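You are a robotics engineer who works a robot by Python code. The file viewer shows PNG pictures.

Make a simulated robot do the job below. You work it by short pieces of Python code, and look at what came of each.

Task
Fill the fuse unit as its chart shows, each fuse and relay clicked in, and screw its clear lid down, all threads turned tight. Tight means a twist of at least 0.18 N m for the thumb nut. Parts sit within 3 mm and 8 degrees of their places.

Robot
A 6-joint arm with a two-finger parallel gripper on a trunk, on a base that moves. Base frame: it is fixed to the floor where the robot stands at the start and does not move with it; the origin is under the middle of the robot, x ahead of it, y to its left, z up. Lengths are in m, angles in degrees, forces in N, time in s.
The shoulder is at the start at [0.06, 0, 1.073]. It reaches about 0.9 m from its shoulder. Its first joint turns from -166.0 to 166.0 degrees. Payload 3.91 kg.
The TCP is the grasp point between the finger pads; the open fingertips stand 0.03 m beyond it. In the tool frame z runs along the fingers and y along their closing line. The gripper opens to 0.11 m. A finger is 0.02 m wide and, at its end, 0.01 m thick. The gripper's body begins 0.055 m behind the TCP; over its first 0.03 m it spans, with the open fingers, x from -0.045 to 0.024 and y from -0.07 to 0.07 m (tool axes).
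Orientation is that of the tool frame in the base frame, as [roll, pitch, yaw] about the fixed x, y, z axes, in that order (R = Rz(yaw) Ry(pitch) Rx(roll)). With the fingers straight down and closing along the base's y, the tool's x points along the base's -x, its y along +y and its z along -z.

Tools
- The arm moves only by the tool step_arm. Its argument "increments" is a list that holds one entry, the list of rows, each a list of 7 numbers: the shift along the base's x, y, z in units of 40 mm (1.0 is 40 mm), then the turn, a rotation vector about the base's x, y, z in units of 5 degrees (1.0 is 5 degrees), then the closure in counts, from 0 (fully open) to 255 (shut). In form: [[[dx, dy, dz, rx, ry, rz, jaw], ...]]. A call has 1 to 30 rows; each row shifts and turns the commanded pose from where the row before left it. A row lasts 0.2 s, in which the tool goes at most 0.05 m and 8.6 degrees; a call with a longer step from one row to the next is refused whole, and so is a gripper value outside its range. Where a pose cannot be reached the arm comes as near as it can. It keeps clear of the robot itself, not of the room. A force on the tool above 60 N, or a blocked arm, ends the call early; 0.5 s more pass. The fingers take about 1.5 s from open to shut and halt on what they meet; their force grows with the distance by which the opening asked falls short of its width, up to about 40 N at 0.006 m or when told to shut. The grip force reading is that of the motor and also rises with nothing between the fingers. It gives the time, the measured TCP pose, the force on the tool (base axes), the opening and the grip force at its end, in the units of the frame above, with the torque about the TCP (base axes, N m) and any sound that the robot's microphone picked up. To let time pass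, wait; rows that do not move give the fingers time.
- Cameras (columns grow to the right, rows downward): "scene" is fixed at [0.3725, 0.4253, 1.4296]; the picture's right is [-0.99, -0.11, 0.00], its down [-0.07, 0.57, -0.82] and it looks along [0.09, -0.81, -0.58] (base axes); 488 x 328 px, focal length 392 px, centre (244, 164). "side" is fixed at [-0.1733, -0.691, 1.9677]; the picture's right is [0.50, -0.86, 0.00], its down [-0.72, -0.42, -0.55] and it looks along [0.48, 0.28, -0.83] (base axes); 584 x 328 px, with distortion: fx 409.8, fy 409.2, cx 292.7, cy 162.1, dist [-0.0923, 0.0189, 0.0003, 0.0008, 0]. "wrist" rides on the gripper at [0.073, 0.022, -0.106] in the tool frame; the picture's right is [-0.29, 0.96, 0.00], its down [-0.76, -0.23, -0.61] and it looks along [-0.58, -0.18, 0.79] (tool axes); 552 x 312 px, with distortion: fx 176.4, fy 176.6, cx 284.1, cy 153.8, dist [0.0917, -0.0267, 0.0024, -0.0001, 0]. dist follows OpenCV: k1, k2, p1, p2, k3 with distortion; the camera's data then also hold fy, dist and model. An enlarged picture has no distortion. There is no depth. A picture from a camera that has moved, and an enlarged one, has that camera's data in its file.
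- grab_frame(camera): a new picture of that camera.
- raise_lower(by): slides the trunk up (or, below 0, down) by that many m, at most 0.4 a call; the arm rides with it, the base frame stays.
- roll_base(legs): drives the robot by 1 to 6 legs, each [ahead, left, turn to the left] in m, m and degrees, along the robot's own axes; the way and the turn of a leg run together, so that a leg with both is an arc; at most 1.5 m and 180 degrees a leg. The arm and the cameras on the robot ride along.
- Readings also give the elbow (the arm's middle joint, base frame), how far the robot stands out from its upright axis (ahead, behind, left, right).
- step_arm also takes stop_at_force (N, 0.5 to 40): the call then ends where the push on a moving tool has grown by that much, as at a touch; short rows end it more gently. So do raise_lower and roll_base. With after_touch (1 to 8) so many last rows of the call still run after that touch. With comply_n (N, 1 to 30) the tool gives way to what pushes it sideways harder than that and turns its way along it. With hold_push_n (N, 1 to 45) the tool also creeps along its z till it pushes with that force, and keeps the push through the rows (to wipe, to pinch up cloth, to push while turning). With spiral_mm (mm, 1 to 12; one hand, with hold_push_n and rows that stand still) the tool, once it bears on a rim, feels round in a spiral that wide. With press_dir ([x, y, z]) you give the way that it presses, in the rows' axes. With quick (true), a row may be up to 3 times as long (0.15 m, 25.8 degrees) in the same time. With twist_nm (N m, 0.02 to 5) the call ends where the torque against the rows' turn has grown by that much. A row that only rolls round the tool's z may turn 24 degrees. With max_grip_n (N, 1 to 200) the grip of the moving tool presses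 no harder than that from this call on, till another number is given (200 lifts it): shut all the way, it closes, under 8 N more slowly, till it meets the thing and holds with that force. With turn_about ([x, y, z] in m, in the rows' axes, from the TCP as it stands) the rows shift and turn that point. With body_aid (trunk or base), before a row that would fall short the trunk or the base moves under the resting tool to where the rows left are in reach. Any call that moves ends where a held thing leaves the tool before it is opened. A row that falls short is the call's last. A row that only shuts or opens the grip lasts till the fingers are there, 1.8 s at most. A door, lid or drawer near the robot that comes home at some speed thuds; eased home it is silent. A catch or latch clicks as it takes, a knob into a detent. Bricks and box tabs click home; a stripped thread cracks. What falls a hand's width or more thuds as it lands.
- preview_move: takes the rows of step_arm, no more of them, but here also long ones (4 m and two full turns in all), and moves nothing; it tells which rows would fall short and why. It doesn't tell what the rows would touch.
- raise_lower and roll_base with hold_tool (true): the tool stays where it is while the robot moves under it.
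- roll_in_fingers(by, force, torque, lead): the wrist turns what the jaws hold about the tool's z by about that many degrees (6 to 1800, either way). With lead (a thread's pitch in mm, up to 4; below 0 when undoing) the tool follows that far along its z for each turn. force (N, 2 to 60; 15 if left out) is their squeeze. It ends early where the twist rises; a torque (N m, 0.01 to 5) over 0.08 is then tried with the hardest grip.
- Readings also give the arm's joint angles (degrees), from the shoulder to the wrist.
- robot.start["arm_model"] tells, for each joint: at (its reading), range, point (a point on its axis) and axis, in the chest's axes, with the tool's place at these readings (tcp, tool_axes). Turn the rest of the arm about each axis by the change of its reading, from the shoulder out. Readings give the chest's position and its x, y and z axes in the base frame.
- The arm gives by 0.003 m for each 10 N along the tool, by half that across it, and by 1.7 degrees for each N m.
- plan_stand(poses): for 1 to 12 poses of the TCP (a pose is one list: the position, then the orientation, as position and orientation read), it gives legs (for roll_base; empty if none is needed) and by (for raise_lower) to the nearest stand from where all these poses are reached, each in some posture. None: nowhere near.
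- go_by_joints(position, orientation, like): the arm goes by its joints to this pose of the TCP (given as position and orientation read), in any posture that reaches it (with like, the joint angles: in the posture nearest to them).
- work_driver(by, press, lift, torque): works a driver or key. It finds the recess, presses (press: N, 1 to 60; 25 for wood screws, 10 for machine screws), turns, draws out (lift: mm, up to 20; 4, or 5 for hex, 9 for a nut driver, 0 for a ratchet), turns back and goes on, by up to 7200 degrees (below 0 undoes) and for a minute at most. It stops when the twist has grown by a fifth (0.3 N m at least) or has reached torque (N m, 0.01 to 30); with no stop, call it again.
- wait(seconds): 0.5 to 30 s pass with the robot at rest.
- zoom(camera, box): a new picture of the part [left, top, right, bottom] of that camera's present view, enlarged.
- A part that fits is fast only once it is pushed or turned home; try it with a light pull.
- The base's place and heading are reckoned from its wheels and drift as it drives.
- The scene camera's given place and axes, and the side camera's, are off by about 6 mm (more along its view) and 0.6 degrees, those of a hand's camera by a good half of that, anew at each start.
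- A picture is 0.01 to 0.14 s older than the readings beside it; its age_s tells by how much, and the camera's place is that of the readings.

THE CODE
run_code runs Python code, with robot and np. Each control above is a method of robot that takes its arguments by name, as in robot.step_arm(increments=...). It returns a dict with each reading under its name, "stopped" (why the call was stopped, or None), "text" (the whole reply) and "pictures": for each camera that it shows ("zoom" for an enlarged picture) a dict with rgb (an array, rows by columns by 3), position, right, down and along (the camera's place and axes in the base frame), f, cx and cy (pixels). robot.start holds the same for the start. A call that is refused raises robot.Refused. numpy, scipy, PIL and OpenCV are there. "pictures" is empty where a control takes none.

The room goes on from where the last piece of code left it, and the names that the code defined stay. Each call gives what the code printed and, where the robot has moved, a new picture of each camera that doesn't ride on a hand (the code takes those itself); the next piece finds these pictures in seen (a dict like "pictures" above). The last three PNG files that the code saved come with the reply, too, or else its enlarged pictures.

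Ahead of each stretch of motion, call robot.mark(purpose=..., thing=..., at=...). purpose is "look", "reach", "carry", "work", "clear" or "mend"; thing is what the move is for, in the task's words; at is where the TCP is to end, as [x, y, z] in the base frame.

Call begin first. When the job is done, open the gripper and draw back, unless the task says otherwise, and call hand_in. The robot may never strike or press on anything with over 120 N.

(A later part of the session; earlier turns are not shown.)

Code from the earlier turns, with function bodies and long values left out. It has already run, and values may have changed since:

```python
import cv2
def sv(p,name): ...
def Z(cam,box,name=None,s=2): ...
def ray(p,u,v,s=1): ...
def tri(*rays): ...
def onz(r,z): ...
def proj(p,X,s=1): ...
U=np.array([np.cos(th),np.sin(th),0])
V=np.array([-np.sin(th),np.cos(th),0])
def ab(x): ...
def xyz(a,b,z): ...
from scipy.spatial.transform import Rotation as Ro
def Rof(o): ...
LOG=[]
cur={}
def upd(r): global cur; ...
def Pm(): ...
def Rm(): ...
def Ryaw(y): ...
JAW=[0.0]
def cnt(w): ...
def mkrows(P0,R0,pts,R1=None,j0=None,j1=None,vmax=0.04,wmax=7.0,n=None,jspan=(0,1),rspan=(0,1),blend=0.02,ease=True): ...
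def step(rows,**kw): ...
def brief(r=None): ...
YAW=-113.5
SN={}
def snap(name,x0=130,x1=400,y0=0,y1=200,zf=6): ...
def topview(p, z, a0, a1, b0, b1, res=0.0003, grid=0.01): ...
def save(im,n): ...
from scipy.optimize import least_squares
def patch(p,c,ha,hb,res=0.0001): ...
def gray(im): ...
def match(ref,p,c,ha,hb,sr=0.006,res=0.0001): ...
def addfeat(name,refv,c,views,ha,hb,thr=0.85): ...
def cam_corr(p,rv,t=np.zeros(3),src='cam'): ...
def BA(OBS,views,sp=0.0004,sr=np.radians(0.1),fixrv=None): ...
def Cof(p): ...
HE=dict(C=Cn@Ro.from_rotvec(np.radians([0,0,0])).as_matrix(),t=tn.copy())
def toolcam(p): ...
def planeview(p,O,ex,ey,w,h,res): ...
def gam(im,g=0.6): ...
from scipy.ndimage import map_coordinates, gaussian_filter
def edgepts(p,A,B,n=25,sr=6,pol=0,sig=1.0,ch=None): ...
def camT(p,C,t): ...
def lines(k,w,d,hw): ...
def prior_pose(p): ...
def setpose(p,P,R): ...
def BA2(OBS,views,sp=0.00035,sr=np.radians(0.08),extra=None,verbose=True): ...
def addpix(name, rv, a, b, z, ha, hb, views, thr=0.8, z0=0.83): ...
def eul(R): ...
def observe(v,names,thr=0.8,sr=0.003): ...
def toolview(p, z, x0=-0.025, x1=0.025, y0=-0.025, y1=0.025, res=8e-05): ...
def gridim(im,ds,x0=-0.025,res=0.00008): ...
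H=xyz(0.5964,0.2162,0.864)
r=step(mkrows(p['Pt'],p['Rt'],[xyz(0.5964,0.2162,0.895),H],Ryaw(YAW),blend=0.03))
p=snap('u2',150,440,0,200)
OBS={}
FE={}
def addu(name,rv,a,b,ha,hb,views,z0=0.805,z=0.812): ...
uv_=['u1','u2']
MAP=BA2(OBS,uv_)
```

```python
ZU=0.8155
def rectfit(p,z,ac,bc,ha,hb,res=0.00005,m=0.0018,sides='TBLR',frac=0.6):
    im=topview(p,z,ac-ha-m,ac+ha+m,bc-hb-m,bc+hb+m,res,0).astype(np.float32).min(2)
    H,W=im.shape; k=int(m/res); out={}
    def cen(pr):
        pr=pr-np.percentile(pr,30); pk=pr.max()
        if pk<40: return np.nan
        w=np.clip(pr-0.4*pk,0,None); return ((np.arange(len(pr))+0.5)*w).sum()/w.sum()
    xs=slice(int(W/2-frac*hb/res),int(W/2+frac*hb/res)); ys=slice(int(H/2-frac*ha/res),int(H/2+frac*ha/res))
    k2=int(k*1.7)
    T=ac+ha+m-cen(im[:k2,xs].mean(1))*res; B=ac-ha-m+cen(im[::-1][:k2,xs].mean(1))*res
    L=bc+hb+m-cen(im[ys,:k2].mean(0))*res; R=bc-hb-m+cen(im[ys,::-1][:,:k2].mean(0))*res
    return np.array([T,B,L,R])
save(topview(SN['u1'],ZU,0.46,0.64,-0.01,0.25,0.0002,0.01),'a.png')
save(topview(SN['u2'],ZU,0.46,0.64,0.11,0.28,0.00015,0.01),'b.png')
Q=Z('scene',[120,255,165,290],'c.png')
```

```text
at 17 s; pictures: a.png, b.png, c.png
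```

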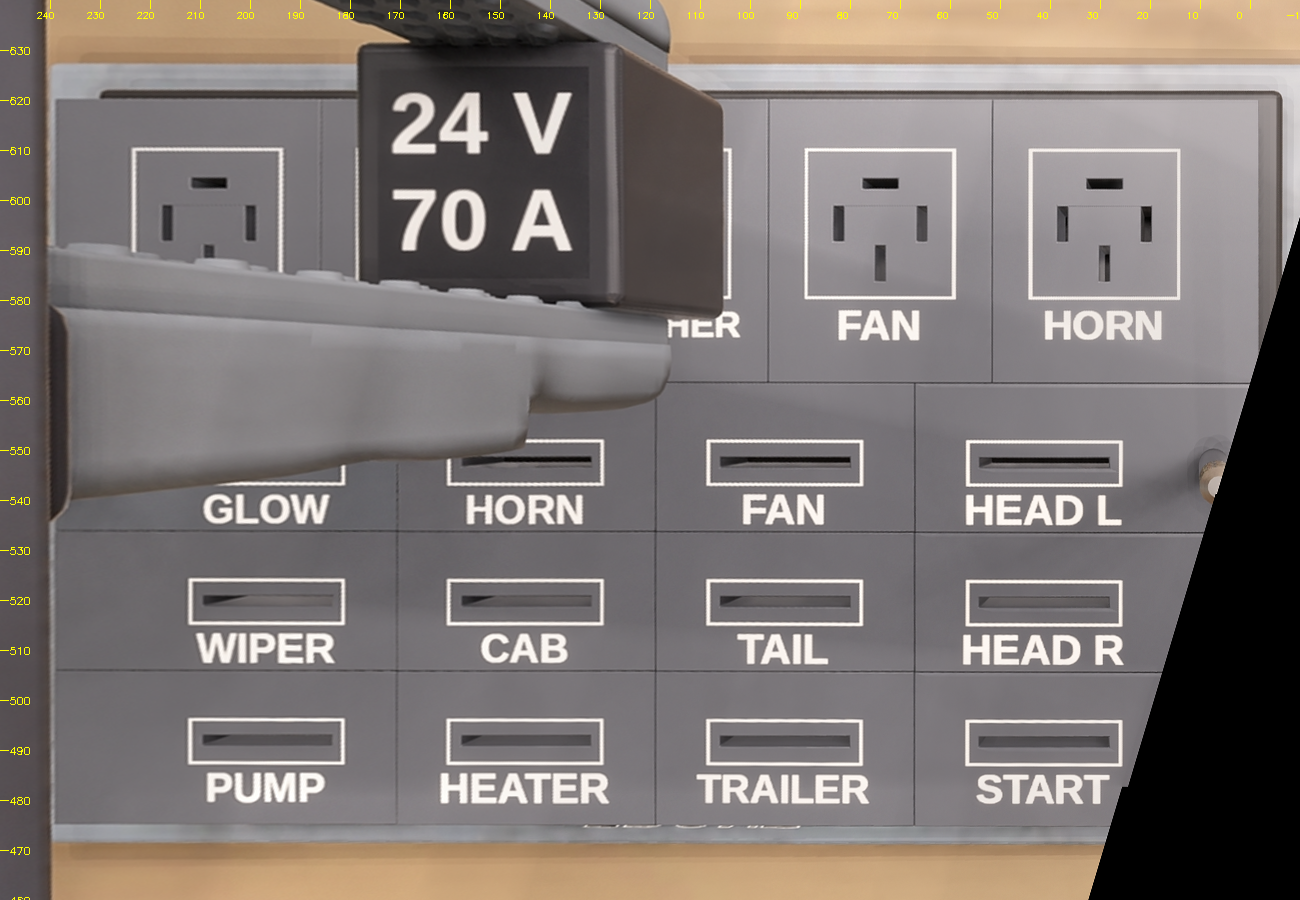

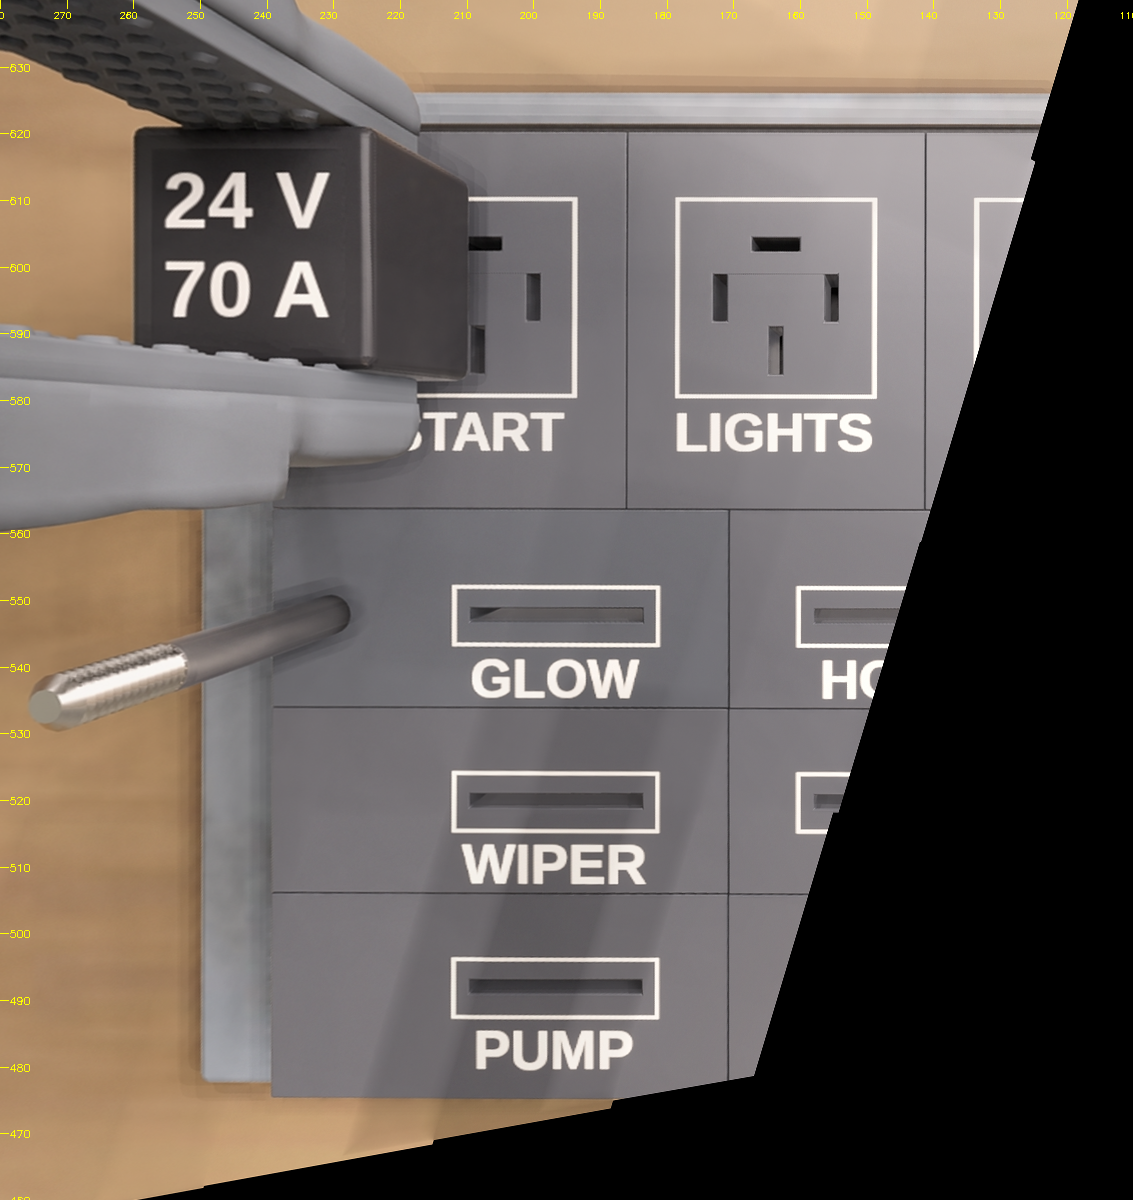

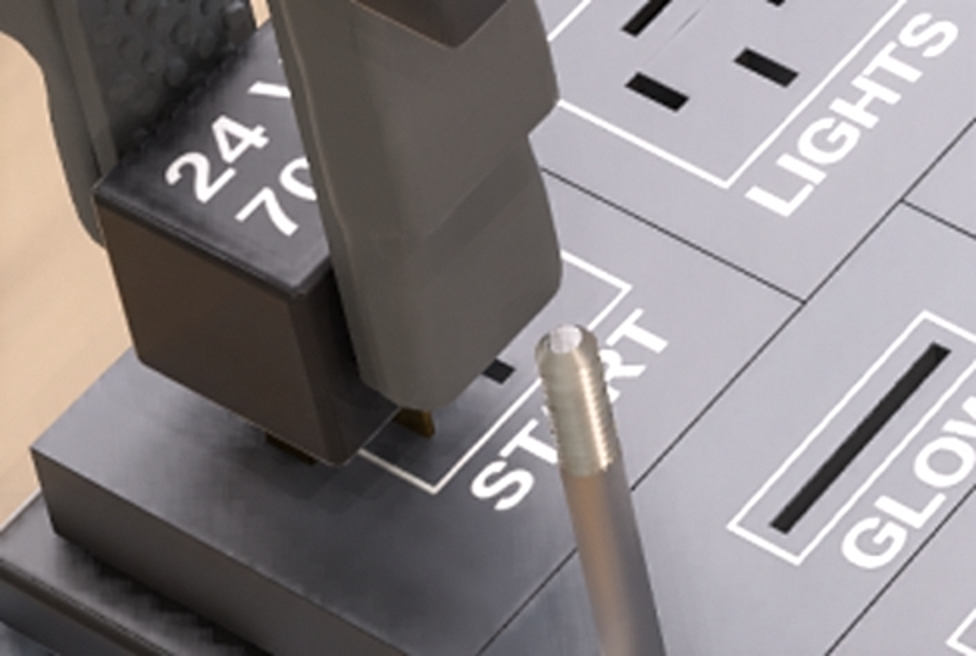

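```python
UM=dict(aR=0.5954,b0=0.1187,aF=0.5478,hR=0.01485,haF=0.0044,hbF=0.01535,z=0.8152)
RN=['START','LIGHTS','FLASHER','FAN','HORN']
FN=[['GLOW','HORN','FAN','HEAD L'],['WIPER','CAB','TAIL','HEAD R'],['PUMP','HEATER','TRAILER','START']]
def relay_ab(i,M=None): M=M or UM; return M['aR'],M['b0']+0.045*(2-i)
def fuse_ab(r,c,M=None): M=M or UM; return M['aF']-0.028*r,M['b0']+0.052*(1.5-c)
def samples(M=None):
    M=M or UM; S=[]
    for (a,b),ha,hb,tag in [(relay_ab(i,M),M['hR'],M['hR'],('R',i)) for i in range(5)]+[(fuse_ab(r,c,M),M['haF'],M['hbF'],('F',r,c)) for r in range(3) for c in range(4)]:
        for s in(1,-1):
            for f in(-0.7,0,0.7): S.append((a+s*ha,b+f*hb,0,tag))
            for f in((-0.7,0,0.7) if tag[0]=='R' else (0,)): S.append((a+f*ha,b+s*hb,1,tag))
    return S
def linepts(p,sr=0.0015,skip=()):
    if '_m' not in p: p['_m']=p['rgb'].astype(np.float32).min(2)
    out={}; s=np.arange(-sr,sr+1e-9,0.00005); t=np.linspace(-0.0015,0.0015,13)
    for j,(a,b,ax,tag) in enumerate(samples()):
        if tag in skip: continue
        n,tt=(U,V) if ax==0 else (V,U)
        X=xyz(a,b,UM['z'])+s[:,None,None]*n+t[None,:,None]*tt-p['position']; zz=X@p['along']
        if zz.min()<0.02: continue
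        u=(X@p['right'])/zz*p['f']+p['cx']-0.5; v=(X@p['down'])/zz*p['f']+p['cy']-0.5
        if u.min()<15 or v.min()<15 or u.max()>p['_m'].shape[1]-25 or v.max()>p['_m'].shape[0]-15: continue
        im=map_coordinates(p['_m'],[v,u],order=1); pr=im.mean(1); i=pr.argmax()
        if i<10 or i>len(s)-11: continue
        bg=max(pr[max(0,i-16):i-7].min(),pr[i+8:i+17].min()); pk=pr[i]-bg
        if pk<45 or im[i].std()>0.2*pk or abs(pr[max(0,i-16):i-7].min()-pr[i+8:i+17].min())>0.3*pk: continue
        w=np.clip(pr-bg-0.35*pk,0,None); w[:max(0,i-12)]=0; w[i+13:]=0
        if (w>0).sum()>22: continue
        out[j]=proj(p,xyz(a,b,UM['z'])+n*(s*w).sum()/w.sum())
    return out
def lineres(p,P,R,pts,M=None):
    M=M or UM; S=samples(M); js=list(pts); uv=np.array([pts[j] for j in js])
    d=np.c_[(uv-[p['cx'],p['cy']])/p['f'],np.ones(len(js))]@(R@HE['C']).T; o=P+R@HE['t']
    X=o+d*((M['z']-o[2])/d[:,2])[:,None]
    return np.array([(X[k]@U-S[j][0]) if S[j][2]==0 else (X[k]@V-S[j][1]) for k,j in enumerate(js)])
def locate(p,skip=(),verbose=True):
    P0,R0=prior_pose(p); 
    if 'Pt' not in p: setpose(p,P0,R0)
    for it,sr in enumerate((0.0025,0.0015)):
        pts=linepts(p,sr,skip)
        f=lambda x:np.r_[x[:3]/np.radians(0.08),x[3:]/0.0007,lineres(p,P0+x[3:],Ro.from_rotvec(x[:3]).as_matrix()@R0,pts)/0.00004]
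        s=least_squares(f,np.zeros(6),x_scale=1e-3,loss='soft_l1'); s=least_squares(f,s.x,x_scale=1e-3,loss='cauchy',f_scale=2); x=s.x
        setpose(p,P0+x[3:],Ro.from_rotvec(x[:3]).as_matrix()@R0)
    p['pts']=pts; p['ok']=int((np.abs(s.fun[6:])<3).sum())
    if verbose: print(p['name'],'n',len(pts),'ok',p['ok'],'med %.3f mm'%(np.median(np.abs(s.fun[6:]))*0.04),'pose',ab(p['Pt']),eul(p['Rt']),'vs prior',ab(x[3:])*1000,np.degrees(ab(x[:3])))
    return p
for v in uv_: locate(SN[v])
keys=['aR','b0','aF','hR','haF','hbF','z']
def fitmodel(views):
    pri=[prior_pose(SN[v]) for v in views]
    def f(x):
        M=dict(zip(keys,x[:7])); res=[]
        for i,v in enumerate(views):
            d=x[7+6*i:13+6*i]; res+=[d[:3]/np.radians(0.08),d[3:]/0.0004,lineres(SN[v],pri[i][0]+d[3:],Ro.from_rotvec(d[:3]).as_matrix()@pri[i][1],SN[v]['pts'],M)/0.00004]
        return np.concatenate(res)
    s=least_squares(f,np.r_[[UM[k] for k in keys],np.zeros(6*len(views))],x_scale=1e-3,loss='soft_l1')
    UM.update(dict(zip(keys,map(float,s.x[:7])))); print(UM)
fitmodel(uv_)
for v in uv_: locate(SN[v])
# in-hand check against the picture taken at the grasp
def ecc(ref,im,mode=cv2.MOTION_AFFINE,M=None):
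    M=np.eye(2,3,dtype=np.float32) if M is None else M
    q,M=cv2.findTransformECC(ref,im,M,mode,(3,200,1e-6),None,5); return q,M
def gtool(p,z,hx,hy,res=0.00008): return toolview(p,z,-hx,hx,-hy,hy,res).astype(np.float32).min(2)
ref=gtool(SN['g1c'],0.0122,0.012,0.0095)
for v in('u1','u2'): print(ecc(ref,gtool(SN[v],0.0122,0.012,0.0095)))
```

```text
u1 n 121 ok 100 med 0.063 mm pose [0.5855 0.0832 0.9342] [ 0.3576 -0.3791  0.0083] vs prior [ 0.5504 -0.6985  0.0058] [ 0.2897  0.0277 -0.0048]
u2 n 48 ok 38 med 0.063 mm pose [0.5966 0.2178 0.8648] [ 0.2555  0.2233 -0.0491] vs prior [ 0.0869 -0.3602 -0.4878] [0.3651 0.1068 0.1564]
{'aR': 0.5953604317015574, 'b0': 0.11905103239449508, 'aF': 0.5474404061724136, 'hR': 0.014808907367542654, 'haF': 0.00433621179953804, 'hbF': 0.015333757329672742, 'z': 0.8150798699206}
u1 n 121 ok 120 med 0.016 mm pose [0.5852 0.0838 0.9345] [ 0.2281 -0.4011  0.03  ] vs prior [ 0.2544 -0.1716  0.3044] [0.1601 0.0056 0.0164]
u2 n 48 ok 46 med 0.016 mm pose [0.5963 0.2184 0.865 ] [-0.0118  0.1236 -0.0206] vs prior [-0.2467  0.1852 -0.3151] [0.0976 0.0077 0.1852]
(0.9923558832967421, array([[ 1.0018,  0.002 , -1.1184],
       [-0.0005,  1.0002,  0.4496]], dtype=float32))
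(0.9813789339052953, array([[ 1.0014,  0.0017, -0.9887],
       [-0.0005,  0.9996,  0.5549]], dtype=float32))
at 17 s; pictures: none, as the robot has not moved
```

```python
p=SN['u2']; inh=np.array([-0.0013,-0.0003,0.0122])
def tcp_for(a,b,z,inh,R=None):
    R=Ryaw(YAW) if R is None else R
    o=R@np.array([inh[0],inh[1],0]); return xyz(a,b,z)-o
T=tcp_for(*relay_ab(0),0.8655,inh); print(ab(T))
rows=mkrows(p['Pt'],p['Rt'],[(p['Pt']+T)/2+[0,0,0.001],T],Ryaw(YAW),n=3)
r=step(rows); brief()
p=snap('u3',220,420,0,170); locate(p); print('err',ab(p['Pt']-T)*1000)
```

```text
[0.5951 0.2078 0.8655]
t 17.8 ab [0.5938 0.2087 0.8646] ori [179.9, -0.1, -113.7] F [-0.7, 0.1, -1.0] M [0.04, -0.03, 0.0] w 0.0268 gf 40.1 stop None {}
u3 n 57 ok 54 med 0.017 mm pose [0.5944 0.2071 0.8655] [-0.0048  0.0937 -0.0247] vs prior [ 0.4237 -1.0629  0.9385] [ 0.1159 -0.0162  0.159 ]
err [-0.6246 -0.681  -0.0089]
at 18 s; pictures: scene, side, 175_zoom.png, 176_zoom.png, 177_zoom.png
```

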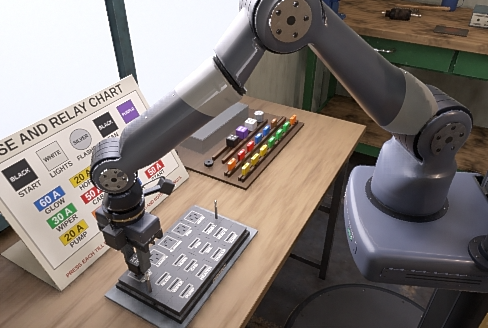

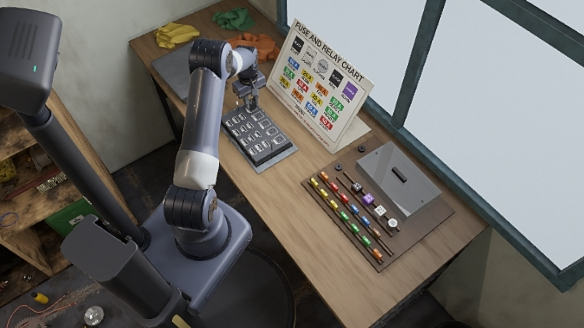

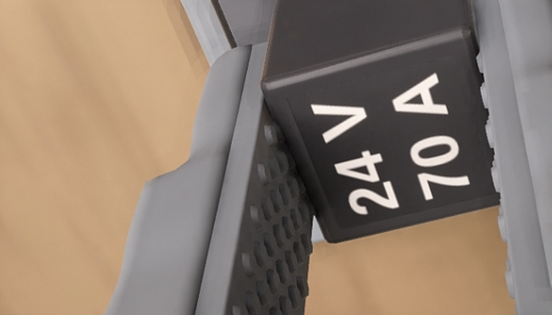

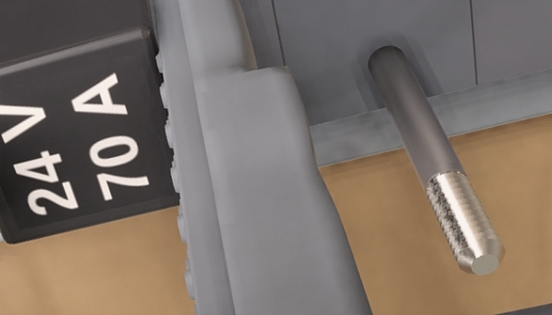

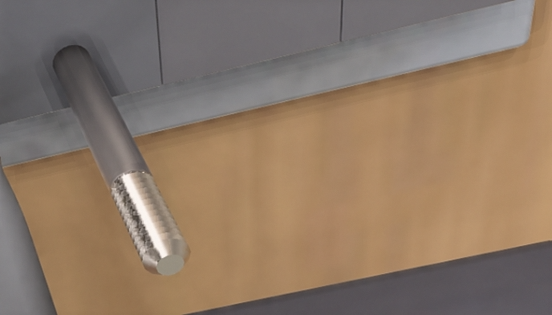

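```python
def tiny(): save(np.zeros((4,4,3),np.uint8),'t.png')
def row(d,jaw=None,rv=(0,0,0)): return [*map(float,np.array(d)/0.04),*map(float,np.array(rv)/5),float(JAW[0] if jaw is None else jaw)]
robot.mark(purpose='work',thing='black relay into START',at=list(T-[0,0,0.0135]))
e=T-p['Pt']; e[2]=0
rows=[row(e),row([0,0,-0.001])]+[row([0,0,-0.0015])]*3
r=step(rows,stop_at_force=5); brief()
p=snap('u4',220,420,0,170); locate(p); print('err',ab(p['Pt']-T)*1000)
print(ecc(ref,gtool(p,0.0122,0.012,0.0095)))
Q=Z('scene',[120,255,165,290],'c.png',1)
```

```text
t 19.6 ab [0.596  0.2081 0.8594] ori [179.5, 0.2, -113.6] F [0.2, 1.8, -0.2] M [0.1, -0.02, -0.02] w 0.0268 gf 40.3 stop stopped in row 5: the force on the tool changed by as much as was asked; the commanded pose now lies on the row's line, as far along as the tool got {}
u4 n 52 ok 50 med 0.017 mm pose [0.5959 0.208  0.8609] [ 0.3385  0.3879 -0.0269] vs prior [-0.249  -0.0335  1.0795] [ 0.1132 -0.0346  0.0959]
err [ 0.8412  0.2786 -4.5569]
(0.9840813738422338, array([[ 1.0017, -0.0001, -0.3629],
       [-0.0001,  1.0002,  0.0067]], dtype=float32))
at 20 s; pictures: scene, side, c.png
```

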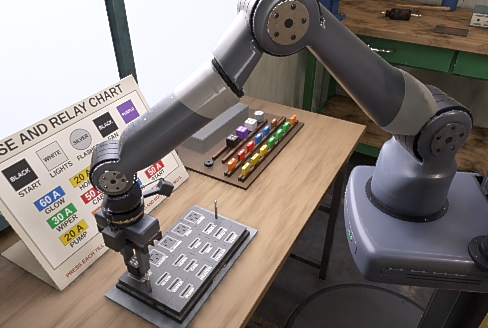

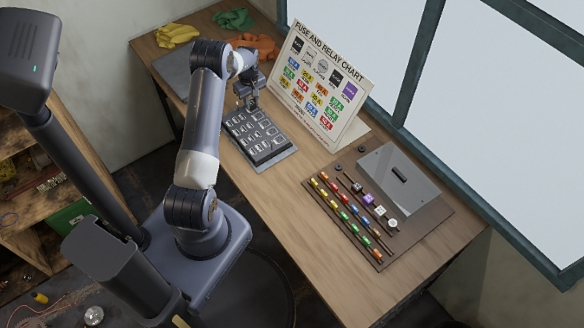

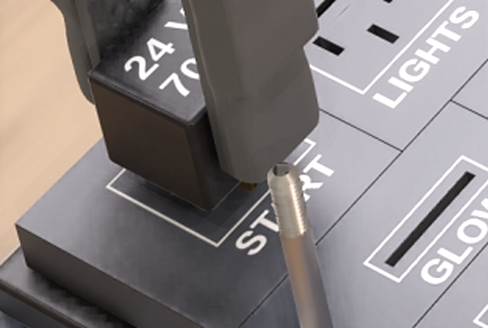

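```python
r=step([row([0,0,0])]*6,hold_push_n=20); print(r['text'])
p=snap('u5',220,420,0,170); locate(p); print('err',ab(p['Pt']-T)*1000)
print(ecc(ref,gtool(p,0.0122,0.012,0.0095)))
Q=Z('scene',[120,255,165,290],'c.png',1)
```

```text
time_s: 21.0
position: [0.6294, -0.0461, 0.853]
orientation: [179.8, 0.1, -113.6]
wrist_force: [-4.2, 3.4, 17.3]
mean force: [-2.31, 2.8, 11.49]
moment: [0.1, 0.14, 0.04]
width: 0.0268
grasp_force: 40.1
joint angles: [-20.0, 60.3, 0.0, 65.6, 0.3, 54.1, -47.2]
elbow: [0.3891, -0.1328, 1.2779]
joints allow a turn about the tool's z of: [220.0, -120.0]
trunk travel left (down, up): [-0.513, 0.077]
robot x, y, heading: [0.048, -0.2312, -0.6]
stands out: [0.643, 0.296, 0.296, 0.296]
chest position: [0.046, -0.2315, 1.0722]
chest axes: [[0.9999, -0.0103, 0.0], [0.0103, 0.9999, -0.0009], [0.0, 0.0009, 1.0]]
heard: snap
u5 n 49 ok 47 med 0.014 mm pose [0.5957 0.2082 0.8535] [0.1979 0.2016 0.0196] vs prior [ 0.2416 -0.5814  0.7808] [0.1509 0.0189 0.0366]
err [  0.6794   0.4357 -11.9741]
(0.9842426498764211, array([[ 1.0018, -0.    , -0.3909],
       [-0.0002,  1.0004,  0.1188]], dtype=float32))
at 21 s; pictures: scene, side, c.png
```

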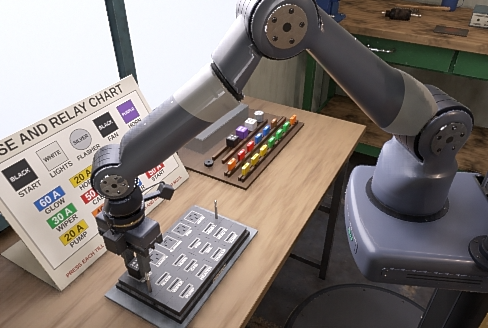

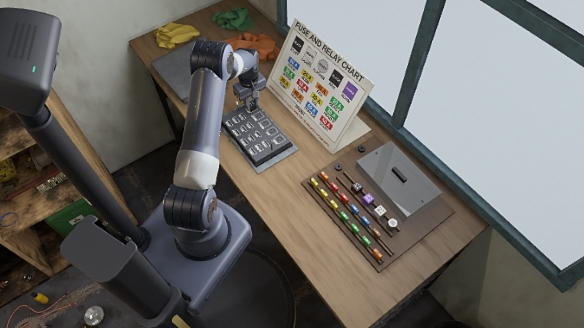

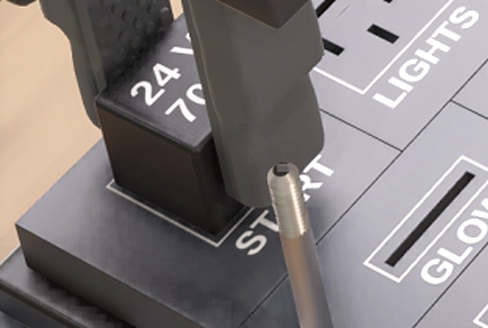

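```python
def brief(r=None):
    r=r or cur
    print('t',r['time_s'],'ab',ab(np.array(r['position'])),'ori',r['orientation'],'F',r['wrist_force'],'mean',r.get('mean force'),'M',r['moment'],'w',r['width'],'gf',r['grasp_force'],'| heard',r.get('heard'),'| stop',r['stopped'])
r=step([row([0,0,0.004]),row([0,0,0.0025]),row([0,0,0]),row([0,0,0])]); brief()
p=snap('u6',220,420,0,170); locate(p); print('err',ab(p['Pt']-T)*1000)
print(ecc(ref,gtool(p,0.0122,0.012,0.0095))); tiny()
```

```text
t 21.9 ab [0.5957 0.2087 0.853 ] ori [179.8, 0.1, -113.6] F [-1.5, 6.2, -0.2] mean [-1.33, 6.04, 0.97] M [0.13, 0.0, 0.0] w 0.0268 gf 39.9 | heard None | stop None
u6 n 49 ok 47 med 0.015 mm pose [0.5957 0.2082 0.8535] [0.2007 0.2109 0.0319] vs prior [ 0.1519 -0.5861  0.7744] [0.1514 0.0157 0.042 ]
err [  0.6856   0.4285 -11.9814]
(0.9856628767904566, array([[ 1.002 , -0.    , -0.4303],
       [ 0.0002,  1.    ,  0.128 ]], dtype=float32))
at 22 s; pictures: scene, side
```

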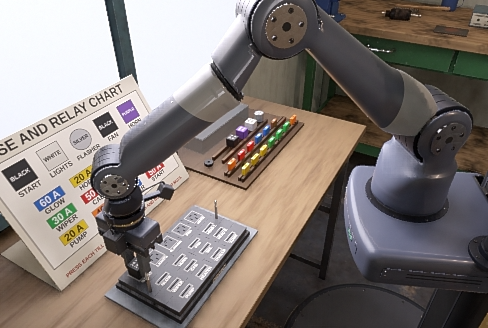

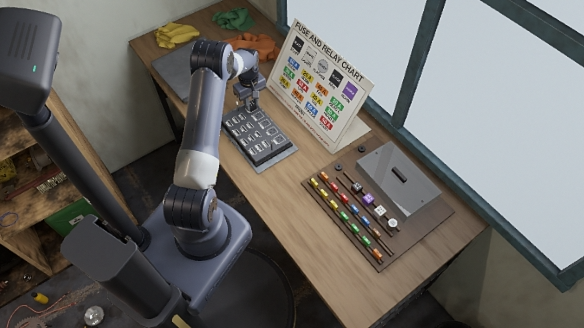

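```python
r=step([row([0,0,0.002]),row([0,0,0]),row([0,0,0])]); brief()
p=snap('u7',220,420,0,170); locate(p); print('err',ab(p['Pt']-T)*1000)
a_,b_=relay_ab(0)
im=gridim(gam(topview(p,UM['z'],a_-.025,a_+.025,b_-.025,b_+.025,0.00008,0)),(-.014,0,.014)); save(im,'a.png')
```

```text
t 22.6 ab [0.5958 0.2087 0.853 ] ori [179.6, 0.1, -113.5] F [-2.9, 6.8, -3.3] mean [-2.87, 6.65, -3.33] M [0.19, 0.04, 0.01] w 0.0268 gf 40.1 | heard None | stop None
u7 n 49 ok 47 med 0.017 mm pose [0.5959 0.2082 0.8536] [0.2106 0.3916 0.041 ] vs prior [-0.0832 -0.3915  0.6929] [0.134  0.0434 0.1115]
err [  0.8284   0.4097 -11.9242]
at 23 s; pictures: scene, side, a.png
```

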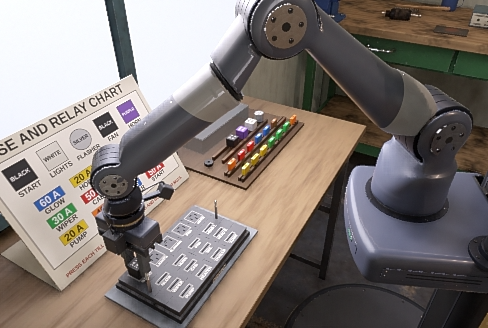

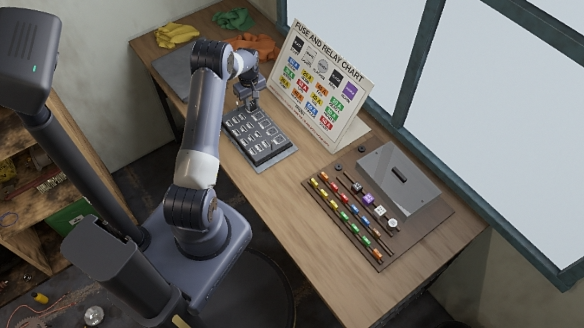

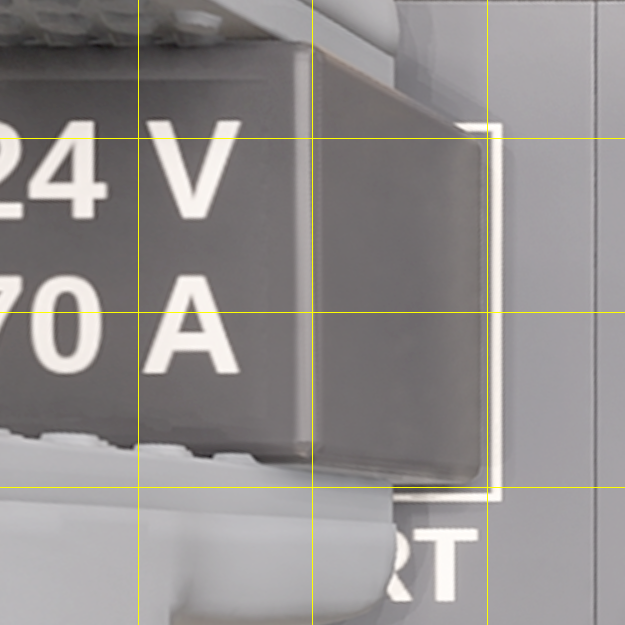

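```python
def freepose(p):
    F=np.array(cur.get('mean force',cur['wrist_force'])); M=np.array(cur['moment'])
    return p['Pt']-F*np.array([0.00015,0.00015,0.00035]), Ro.from_rotvec(-M*1.7,degrees=True).as_matrix()@p['Rt']
TRAY={'k2':(0.6812,-0.2857,0.8305),'pu':(0.6811,-0.3409,0.8306),'wh':(0.6811,-0.3961,0.8307),'si':(0.6811,-0.4513,0.8326)}
P0,R0=freepose(p); print(ab(P0),eul(R0))
robot.mark(purpose='clear',thing='black relay',at=list(P0+[0,0,0.05]))
r=step([row([0,0,0],cnt(0.036))]); brief()
g=TRAY['wh']; G=xyz(g[0],g[1],g[2]+0.012)
robot.mark(purpose='reach',thing='white relay',at=list(G))
rows=mkrows(P0,R0,[np.r_[P0[:2],0.93],np.r_[G[:2],0.92],G],Ryaw(YAW),j1=cnt(0.039),blend=0.045,vmax=0.045); print(len(rows))
r=step(rows); brief()
p=snap('g2',200,380,40,190); setpose(p,*prior_pose(p)); print(ab(p['Pt']),eul(p['Rt']),'err',ab(p['Pt']-G)*1000)
save(gridim(gam(toolview(p,0.0122)),(-.014,0,.014)),'a.png')
```

```text
[0.5967 0.2074 0.8547] [-0.0585  0.2005  0.0235]
t 24.1 ab [0.5958 0.2089 0.8534] ori [179.6, 0.0, -113.5] F [-0.4, 0.2, -0.3] mean [0.15, 0.59, 0.06] M [-0.01, -0.01, 0.0] w 0.0355 gf 0.1 | heard None | stop None
19
t 29.0 ab [ 0.6811 -0.3939  0.8396] ori [-179.6, 0.0, -113.4] F [0.5, 0.3, -0.1] mean None M [0.0, -0.02, -0.02] w 0.0383 gf 0.0 | heard None | stop None
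[ 0.6807 -0.3938  0.84  ] [-0.0031 -0.3843  0.0446] err [-0.446   2.3249 -2.6771]
at 29 s; pictures: scene, side, a.png
```

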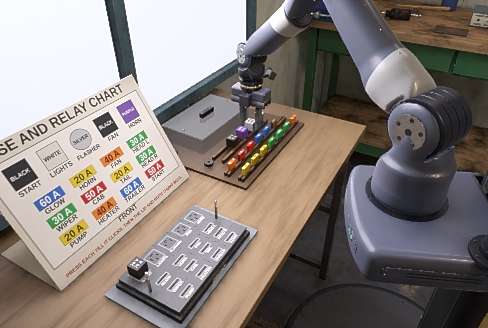

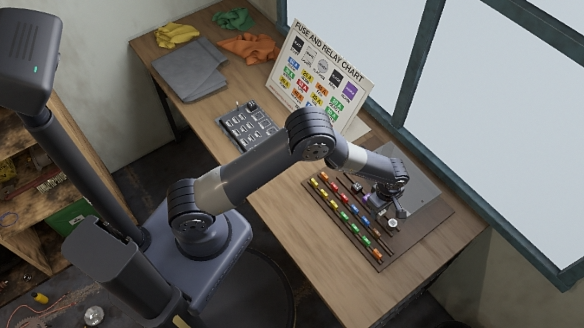

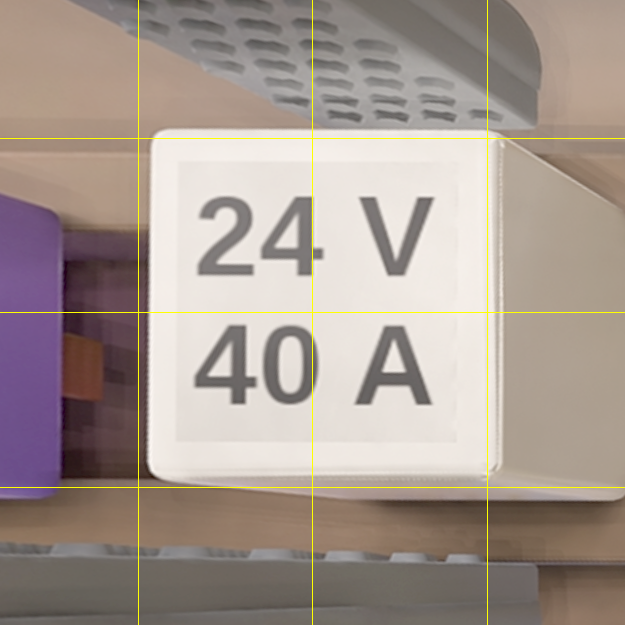

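```python
r=step([row([0,0,0],255)]); brief()
p=snap('g2c',240,340,70,165); setpose(p,*prior_pose(p)); print(ab(p['Pt']),eul(p['Rt']))
def xedges(p,z,y0,y1,x0=-0.022,x1=0.034,res=0.00005):
    im=toolview(p,z,x0,x1,y0,y1,res).astype(np.float32)
    g=np.stack([gaussian_filter(im[...,i],(4,2),order=(0,1)) for i in range(3)],-1)
    m=np.linalg.norm(np.median(g,0),axis=1)
    pk=[i for i in range(1,len(m)-1) if m[i]>m[i-1] and m[i]>=m[i+1] and m[i]>0.6]
    return [(x0+(i+0.5+0.5*(m[i-1]-m[i+1])/(m[i-1]-2*m[i]+m[i+1]))*res,m[i]) for i in pk]
for v in('g1c','u1','u2','u7','g2c'):
    print(v,[(round(x*1000,2),round(float(m),1)) for x,m in xedges(SN[v],0.012,-0.002,0.009)])
save(gridim(gam(toolview(p,0.0095,x1=0.035)),(-.014,0,.014)),'a.png')
```

```text
t 29.8 ab [ 0.6813 -0.392   0.8395] ori [-179.7, 0.0, -113.3] F [-0.5, -0.6, -0.5] mean [-0.16, 0.11, 0.16] M [0.01, 0.0, -0.01] w 0.0265 gf 40.0 | heard None | stop None
[ 0.6806 -0.3929  0.8393] [-0.0381 -0.28    0.1204]
g1c [(np.float32(-14.65), 1.1), (np.float32(-14.28), 21.6), (np.float32(-13.91), 10.2), (np.float32(-13.5), 3.7), (np.float32(-12.09), 3.0), (np.float32(-5.03), 1.5), (np.float32(-1.23), 0.9), (np.float32(9.93), 2.7), (np.float32(11.28), 1.0), (np.float32(11.79), 8.9), (np.float32(12.14), 1.7), (np.float32(12.4), 6.3), (np.float32(12.87), 17.8), (np.float32(13.24), 2.3), (np.float32(13.56), 6.0), (np.float32(23.85), 7.4), (np.float32(24.58), 2.2), (np.float32(25.08), 2.2), (np.float32(26.09), 2.3)]
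u1 [(np.float32(-21.87), 13.0), (np.float32(-21.58), 2.4), (np.float32(-18.45), 1.8), (np.float32(-18.15), 5.1), (np.float32(-17.85), 4.0), (np.float32(-14.82), 1.9), (np.float32(-14.45), 20.5), (np.float32(-14.1), 33.6), (np.float32(-13.67), 3.0), (np.float32(-12.11), 2.8), (np.float32(-5.08), 1.7), (np.float32(-4.46), 0.6), (np.float32(-1.27), 1.3), (np.float32(9.9), 3.7), (np.float32(11.83), 7.0), (np.float32(12.36), 2.2), (np.float32(12.87), 10.7), (np.float32(13.2), 1.6), (np.float32(13.5), 3.1), (np.float32(23.85), 19.9), (np.float32(24.36), 30.7), (np.float32(24.71), 29.5), (np.float32(25.05), 1.2), (np.float32(28.21), 2.1), (np.float32(28.46), 14.9), (np.float32(28.7), 13.0), (np.float32(32.34), 29.2), (np.float32(32.68), 29.7), (np.float32(32.99), 1.0)]
u2 [(np.float32(-14.1), 18.5), (np.float32(-13.58), 1.8), (np.float32(-12.12), 2.3), (np.float32(-5.08), 1.8), (np.float32(-4.48), 0.7), (np.float32(-1.28), 1.0), (np.float32(9.92), 0.7), (np.float32(11.84), 9.2), (np.float32(12.86), 12.0), (np.float32(13.21), 1.2), (np.float32(13.49), 3.5), (np.float32(23.79), 3.9), (np.float32(24.07), 1.3), (np.float32(24.54), 2.2), (np.float32(25.07), 2.6), (np.float32(26.06), 3.2), (np.float32(30.21), 1.6), (np.float32(30.57), 6.5), (np.float32(30.89), 0.9), (np.float32(32.11), 7.3)]
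u7 [(np.float32(-21.62), 1.2), (np.float32(-21.17), 1.5), (np.float32(-20.09), 1.6), (np.float32(-19.03), 2.2), (np.float32(-18.3), 5.9), (np.float32(-17.84), 3.1), (np.float32(-14.53), 1.3), (np.float32(-14.11), 18.0), (np.float32(-13.57), 1.7), (np.float32(-12.12), 2.4), (np.float32(-5.06), 1.0), (np.float32(-1.24), 0.6), (np.float32(11.85), 9.4), (np.float32(12.36), 2.4), (np.float32(12.87), 12.6), (np.float32(13.21), 1.5), (np.float32(13.49), 3.3), (np.float32(23.52), 1.5), (np.float32(23.81), 6.2), (np.float32(24.09), 1.0), (np.float32(24.53), 36.9), (np.float32(25.17), 38.8), (np.float32(25.53), 1.8), (np.float32(25.96), 2.4), (np.float32(30.89), 3.2), (np.float32(31.16), 18.4), (np.float32(31.43), 15.4), (np.float32(31.73), 0.8)]
g2c [(np.float32(-20.82), 2.1), (np.float32(-20.47), 13.2), (np.float32(-20.0), 1.1), (np.float32(-18.69), 1.1), (np.float32(-17.53), 0.8), (np.float32(-17.3), 0.6), (np.float32(-17.14), 1.0), (np.float32(-14.54), 2.4), (np.float32(-14.14), 48.8), (np.float32(-13.71), 2.6), (np.float32(-11.94), 4.5), (np.float32(-7.6), 2.3), (np.float32(-6.32), 17.7), (np.float32(-5.94), 1.5), (np.float32(-4.68), 1.6), (np.float32(-4.12), 0.6), (np.float32(-0.87), 1.1), (np.float32(10.63), 2.5), (np.float32(12.86), 3.7), (np.float32(13.16), 3.9), (np.float32(13.68), 18.6), (np.float32(14.03), 17.1), (np.float32(14.35), 21.8), (np.float32(14.69), 1.1), (np.float32(24.36), 0.9), (np.float32(24.71), 19.8), (np.float32(25.33), 2.7), (np.float32(25.86), 2.7), (np.float32(26.83), 3.2)]
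at 30 s; pictures: scene, side, a.png
```

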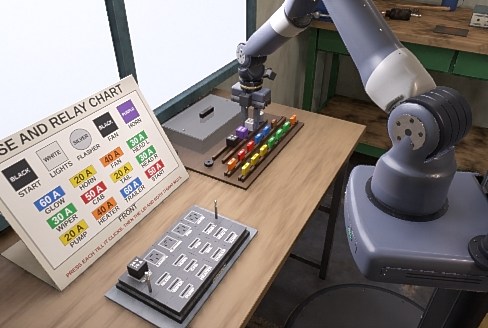

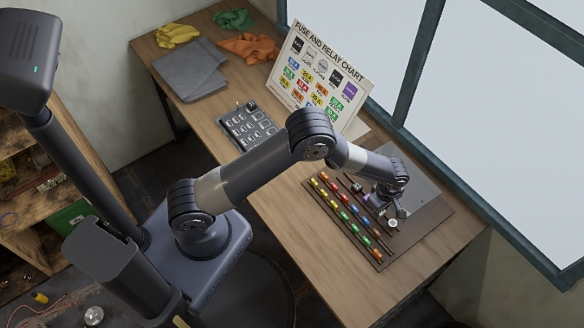

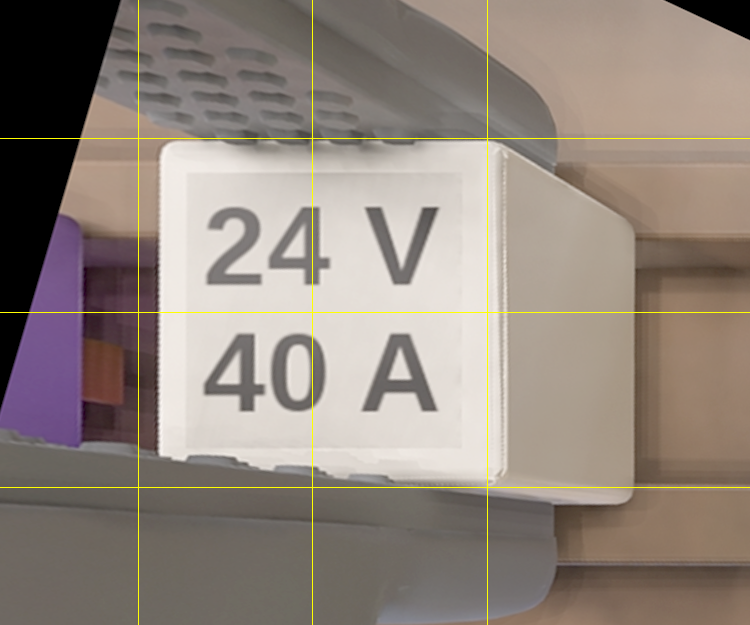

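```python
ZS=UM['z']-0.00035
inh=np.array([0.0012,0.0,0.00905]); LREL=0.0263; PIN=0.011
zseat=ZS+inh[2]+LREL
T=tcp_for(*relay_ab(1),zseat,inh); Hh=T+[0,0,PIN+0.005]
robot.mark(purpose='carry',thing='white relay to LIGHTS',at=list(T))
P0,R0=p['Pt'],p['Rt']
rows=mkrows(P0,R0,[np.r_[P0[:2],0.925],np.r_[Hh[:2],0.925],Hh],Ryaw(YAW),blend=0.04,vmax=0.045)
rows+= [row([0,0,0])]
r=step(rows); brief()
p=snap('w1',220,420,0,170); locate(p); print('err',ab(p['Pt']-Hh)*1000)
print([(round(float(x)*1000,2),round(float(m),1)) for x,m in xedges(p,0.012,-0.002,0.009) if m>2])
a_,b_=relay_ab(1)
save(topview(p,UM['z'],0.50,0.64,0.08,0.25,0.0002,0.01),'a.png')
```

```text
t 34.4 ab [0.5973 0.1622 0.8676] ori [179.8, 0.1, -113.8] F [0.0, -1.1, -0.7] mean None M [0.0, 0.02, -0.04] w 0.0267 gf 39.9 | heard None | stop None
w1 n 77 ok 77 med 0.015 mm pose [0.5967 0.1614 0.8687] [ 0.3848  0.0868 -0.3339] vs prior [-0.5398 -0.6606  0.6755] [ 0.2668 -0.126   0.0151]
err [ 1.3544 -3.893   2.5796]
[(-21.43, 3.5), (-20.74, 2.4), (-14.59, 2.6), (-14.16, 40.7), (-13.59, 6.3), (-11.98, 4.7), (-7.63, 3.0), (-6.36, 19.4), (10.59, 2.5), (14.38, 5.6), (24.72, 43.8), (25.87, 2.0), (26.84, 2.5), (28.06, 33.8), (28.59, 41.1), (33.62, 2.1), (33.88, 12.2)]
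at 34 s; pictures: scene, side, a.png
```

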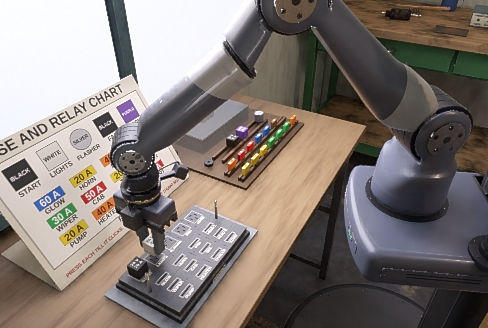

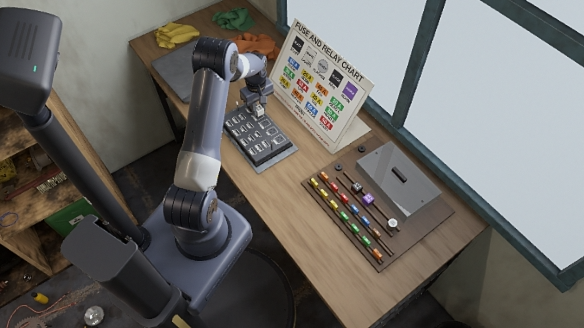

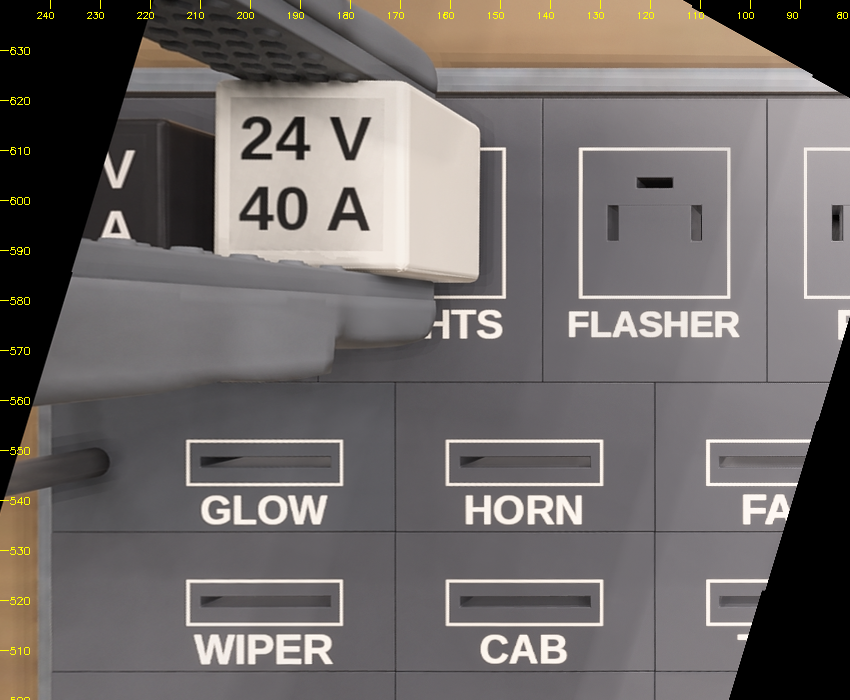

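```python
def tiperr(p,inh,a,b,L):
    tip=p['Pt']+p['Rt']@np.array([inh[0],inh[1],inh[2]+L]); e=ab(tip)-[a,b,ZS]; return e*1000
print(tiperr(p,inh,a_,b_,LREL+PIN))
H2=T+[0,0,PIN+0.002]
r=step(mkrows(p['Pt'],p['Rt'],[H2],Ryaw(YAW),n=2)); brief()
p=snap('w2',220,420,0,170); locate(p); print('err',ab(p['Pt']-H2)*1000,'tip',tiperr(p,inh,a_,b_,LREL+PIN))
for l in LOG: print(l['time_s'],l['joint angles'],l['chest position'],l['chest axes'][2])
tiny()
```

```text
[ 1.278  -3.5815  7.5727]
t 35.2 ab [0.5952 0.1663 0.8619] ori [-179.9, -0.2, -113.5] F [-0.3, -1.1, -0.7] mean None M [0.0, -0.02, -0.02] w 0.0267 gf 39.9 | heard None | stop None
w2 n 72 ok 72 med 0.013 mm pose [0.5946 0.1664 0.8635] [-0.1419 -0.1138  0.1514] vs prior [-0.7163 -0.4939  1.1968] [ 0.1534 -0.0603  0.1203]
err [-0.7375  1.1293  0.4404] tip [-0.6422  1.0146  2.4436]
2.0 [88.7, 19.2, 0.0, 86.3, -0.1, 74.6, -88.7] [0.0457, -0.2321, 1.0731] [-0.0003, -0.0005, 1.0]
4.9 [58.9, 34.6, 0.0, 85.4, 0.2, 60.3, -126.2] [0.0462, -0.2315, 1.0734] [0.0002, -0.0005, 1.0]
6.8 [39.3, 42.3, 0.0, 85.0, -0.1, 52.5, -106.4] [0.0466, -0.2314, 1.0734] [0.0006, -0.0003, 1.0]
9.1 [29.7, 49.4, 0.0, 81.1, -0.3, 49.6, -96.6] [0.0471, -0.2319, 1.0729] [0.0008, -0.0002, 1.0]
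10.8 [29.9, 54.6, 0.0, 80.8, 0.1, 44.6, -97.0] [0.0472, -0.232, 1.0729] [0.0009, -0.0002, 1.0]
11.3 [30.0, 54.6, 0.0, 80.7, 0.0, 44.7, -97.1] [0.0472, -0.232, 1.0729] [0.0009, -0.0002, 1.0]
14.9 [-10.0, 41.4, 0.0, 85.7, -0.2, 52.5, -57.0] [0.047, -0.232, 1.0724] [0.0009, 0.0006, 1.0]
16.7 [-20.8, 59.8, 0.0, 63.9, 0.0, 56.4, -46.2] [0.0473, -0.2316, 1.0724] [0.0011, 0.001, 1.0]
17.8 [-20.1, 58.6, 0.0, 66.4, 0.0, 55.1, -46.9] [0.0473, -0.2316, 1.0724] [0.0011, 0.0009, 1.0]
19.6 [-19.9, 59.3, 0.0, 65.9, 0.6, 54.8, -47.4] [0.0472, -0.2315, 1.0723] [0.0011, 0.001, 1.0]
21.0 [-20.0, 60.3, 0.0, 65.6, 0.3, 54.1, -47.2] [0.046, -0.2315, 1.0722] [0.0, 0.0009, 1.0]
21.9 [-20.0, 60.1, 0.0, 65.9, 0.3, 54.0, -47.3] [0.046, -0.2296, 1.0733] [0.0009, 0.0014, 1.0]
22.6 [-19.9, 60.1, 0.0, 65.8, 0.5, 54.3, -47.5] [0.0461, -0.2295, 1.0733] [0.0011, 0.0015, 1.0]
24.1 [-20.0, 60.2, 0.0, 65.6, 0.4, 54.4, -47.3] [0.0464, -0.2315, 1.0728] [0.0011, 0.0009, 1.0]
29.0 [47.4, 59.4, 0.0, 70.4, 0.2, 49.8, -114.7] [0.0461, -0.232, 1.0723] [0.0007, -0.0006, 1.0]
29.8 [47.4, 59.5, 0.0, 70.4, 0.2, 49.8, -114.7] [0.0461, -0.232, 1.0723] [0.0007, -0.0006, 1.0]
34.4 [-16.2, 54.9, 0.0, 73.7, 0.4, 51.4, -50.7] [0.0469, -0.2309, 1.0733] [0.0011, 0.0008, 1.0]
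35.2 [-17.0, 55.8, 0.0, 73.1, -0.3, 51.3, -50.0] [0.0469, -0.2308, 1.0733] [0.001, 0.0008, 1.0]
at 35 s; pictures: scene, side
```

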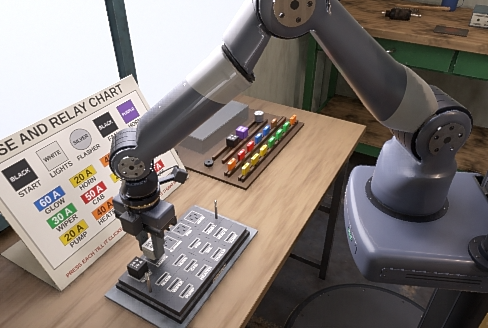

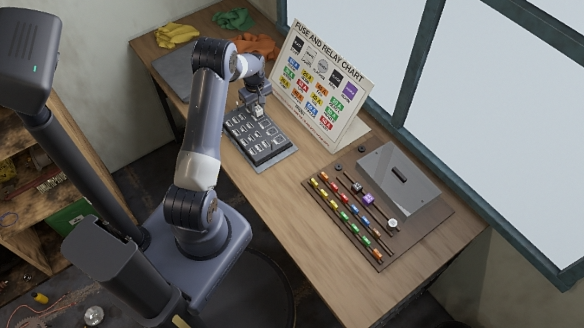

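```python
robot.mark(purpose='work',thing='white relay into LIGHTS',at=list(T))
te=tiperr(p,inh,a_,b_,LREL+PIN)/1000
e=-0.65*xyz(te[0],te[1],0)
r=step([row(e)]+[row([0,0,-0.0012])]*5,stop_at_force=5); brief()
p=snap('w3',220,420,0,170); locate(p); print('tip',tiperr(p,inh,a_,b_,LREL+PIN)); tiny()
```

```text
t 36.7 ab [0.597  0.1661 0.8582] ori [-179.8, -0.5, -113.4] F [0.6, -2.4, 2.1] mean None M [-0.12, 0.0, 0.02] w 0.0267 gf 40.8 | heard None | stop None
w3 n 70 ok 70 med 0.014 mm pose [0.5954 0.1657 0.8594] [-0.2551 -0.2603  0.1431] vs prior [-1.0486 -0.618   1.2027] [ 0.2437 -0.0539  0.092 ]
tip [ 0.2392  0.2718 -1.6957]
at 37 s; pictures: scene, side
```

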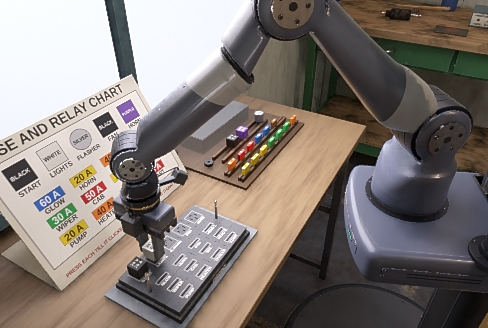

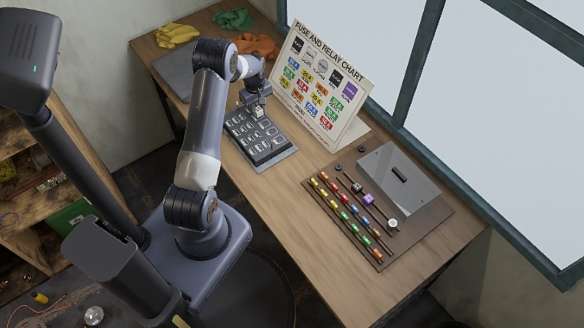

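```python
r=step([row([0,0,0])]*7,hold_push_n=20); brief()
p=snap('w4',220,420,0,170); locate(p); print('bottom',tiperr(p,inh,a_,b_,LREL)); tiny()
print([(round(float(x)*1000,2),round(float(m),1)) for x,m in xedges(p,0.012,-0.002,0.009) if m>2])
```

```text
t 38.3 ab [0.5959 0.1652 0.8499] ori [-179.5, -0.4, -113.4] F [0.7, -5.0, 18.8] mean [0.44, -4.19, 12.06] M [-0.16, 0.04, 0.05] w 0.0267 gf 39.6 | heard snap | stop None
w4 n 64 ok 63 med 0.013 mm pose [0.5952 0.1657 0.851 ] [-0.2175 -0.5181  0.1567] vs prior [-0.3686  0.4658  0.3815] [ 0.1404 -0.0657  0.0631]
bottom [0.1519 0.2811 0.92  ]
[(-14.59, 2.5), (-14.15, 40.6), (-13.58, 6.4), (-11.98, 4.6), (-7.63, 2.6), (-6.36, 19.8), (-4.69, 2.0), (10.59, 2.5), (14.38, 5.5), (24.7, 37.5), (25.66, 31.6), (26.26, 38.8), (26.64, 3.5), (31.98, 2.3), (32.25, 15.7), (32.52, 13.6)]
at 38 s; pictures: scene, side
```

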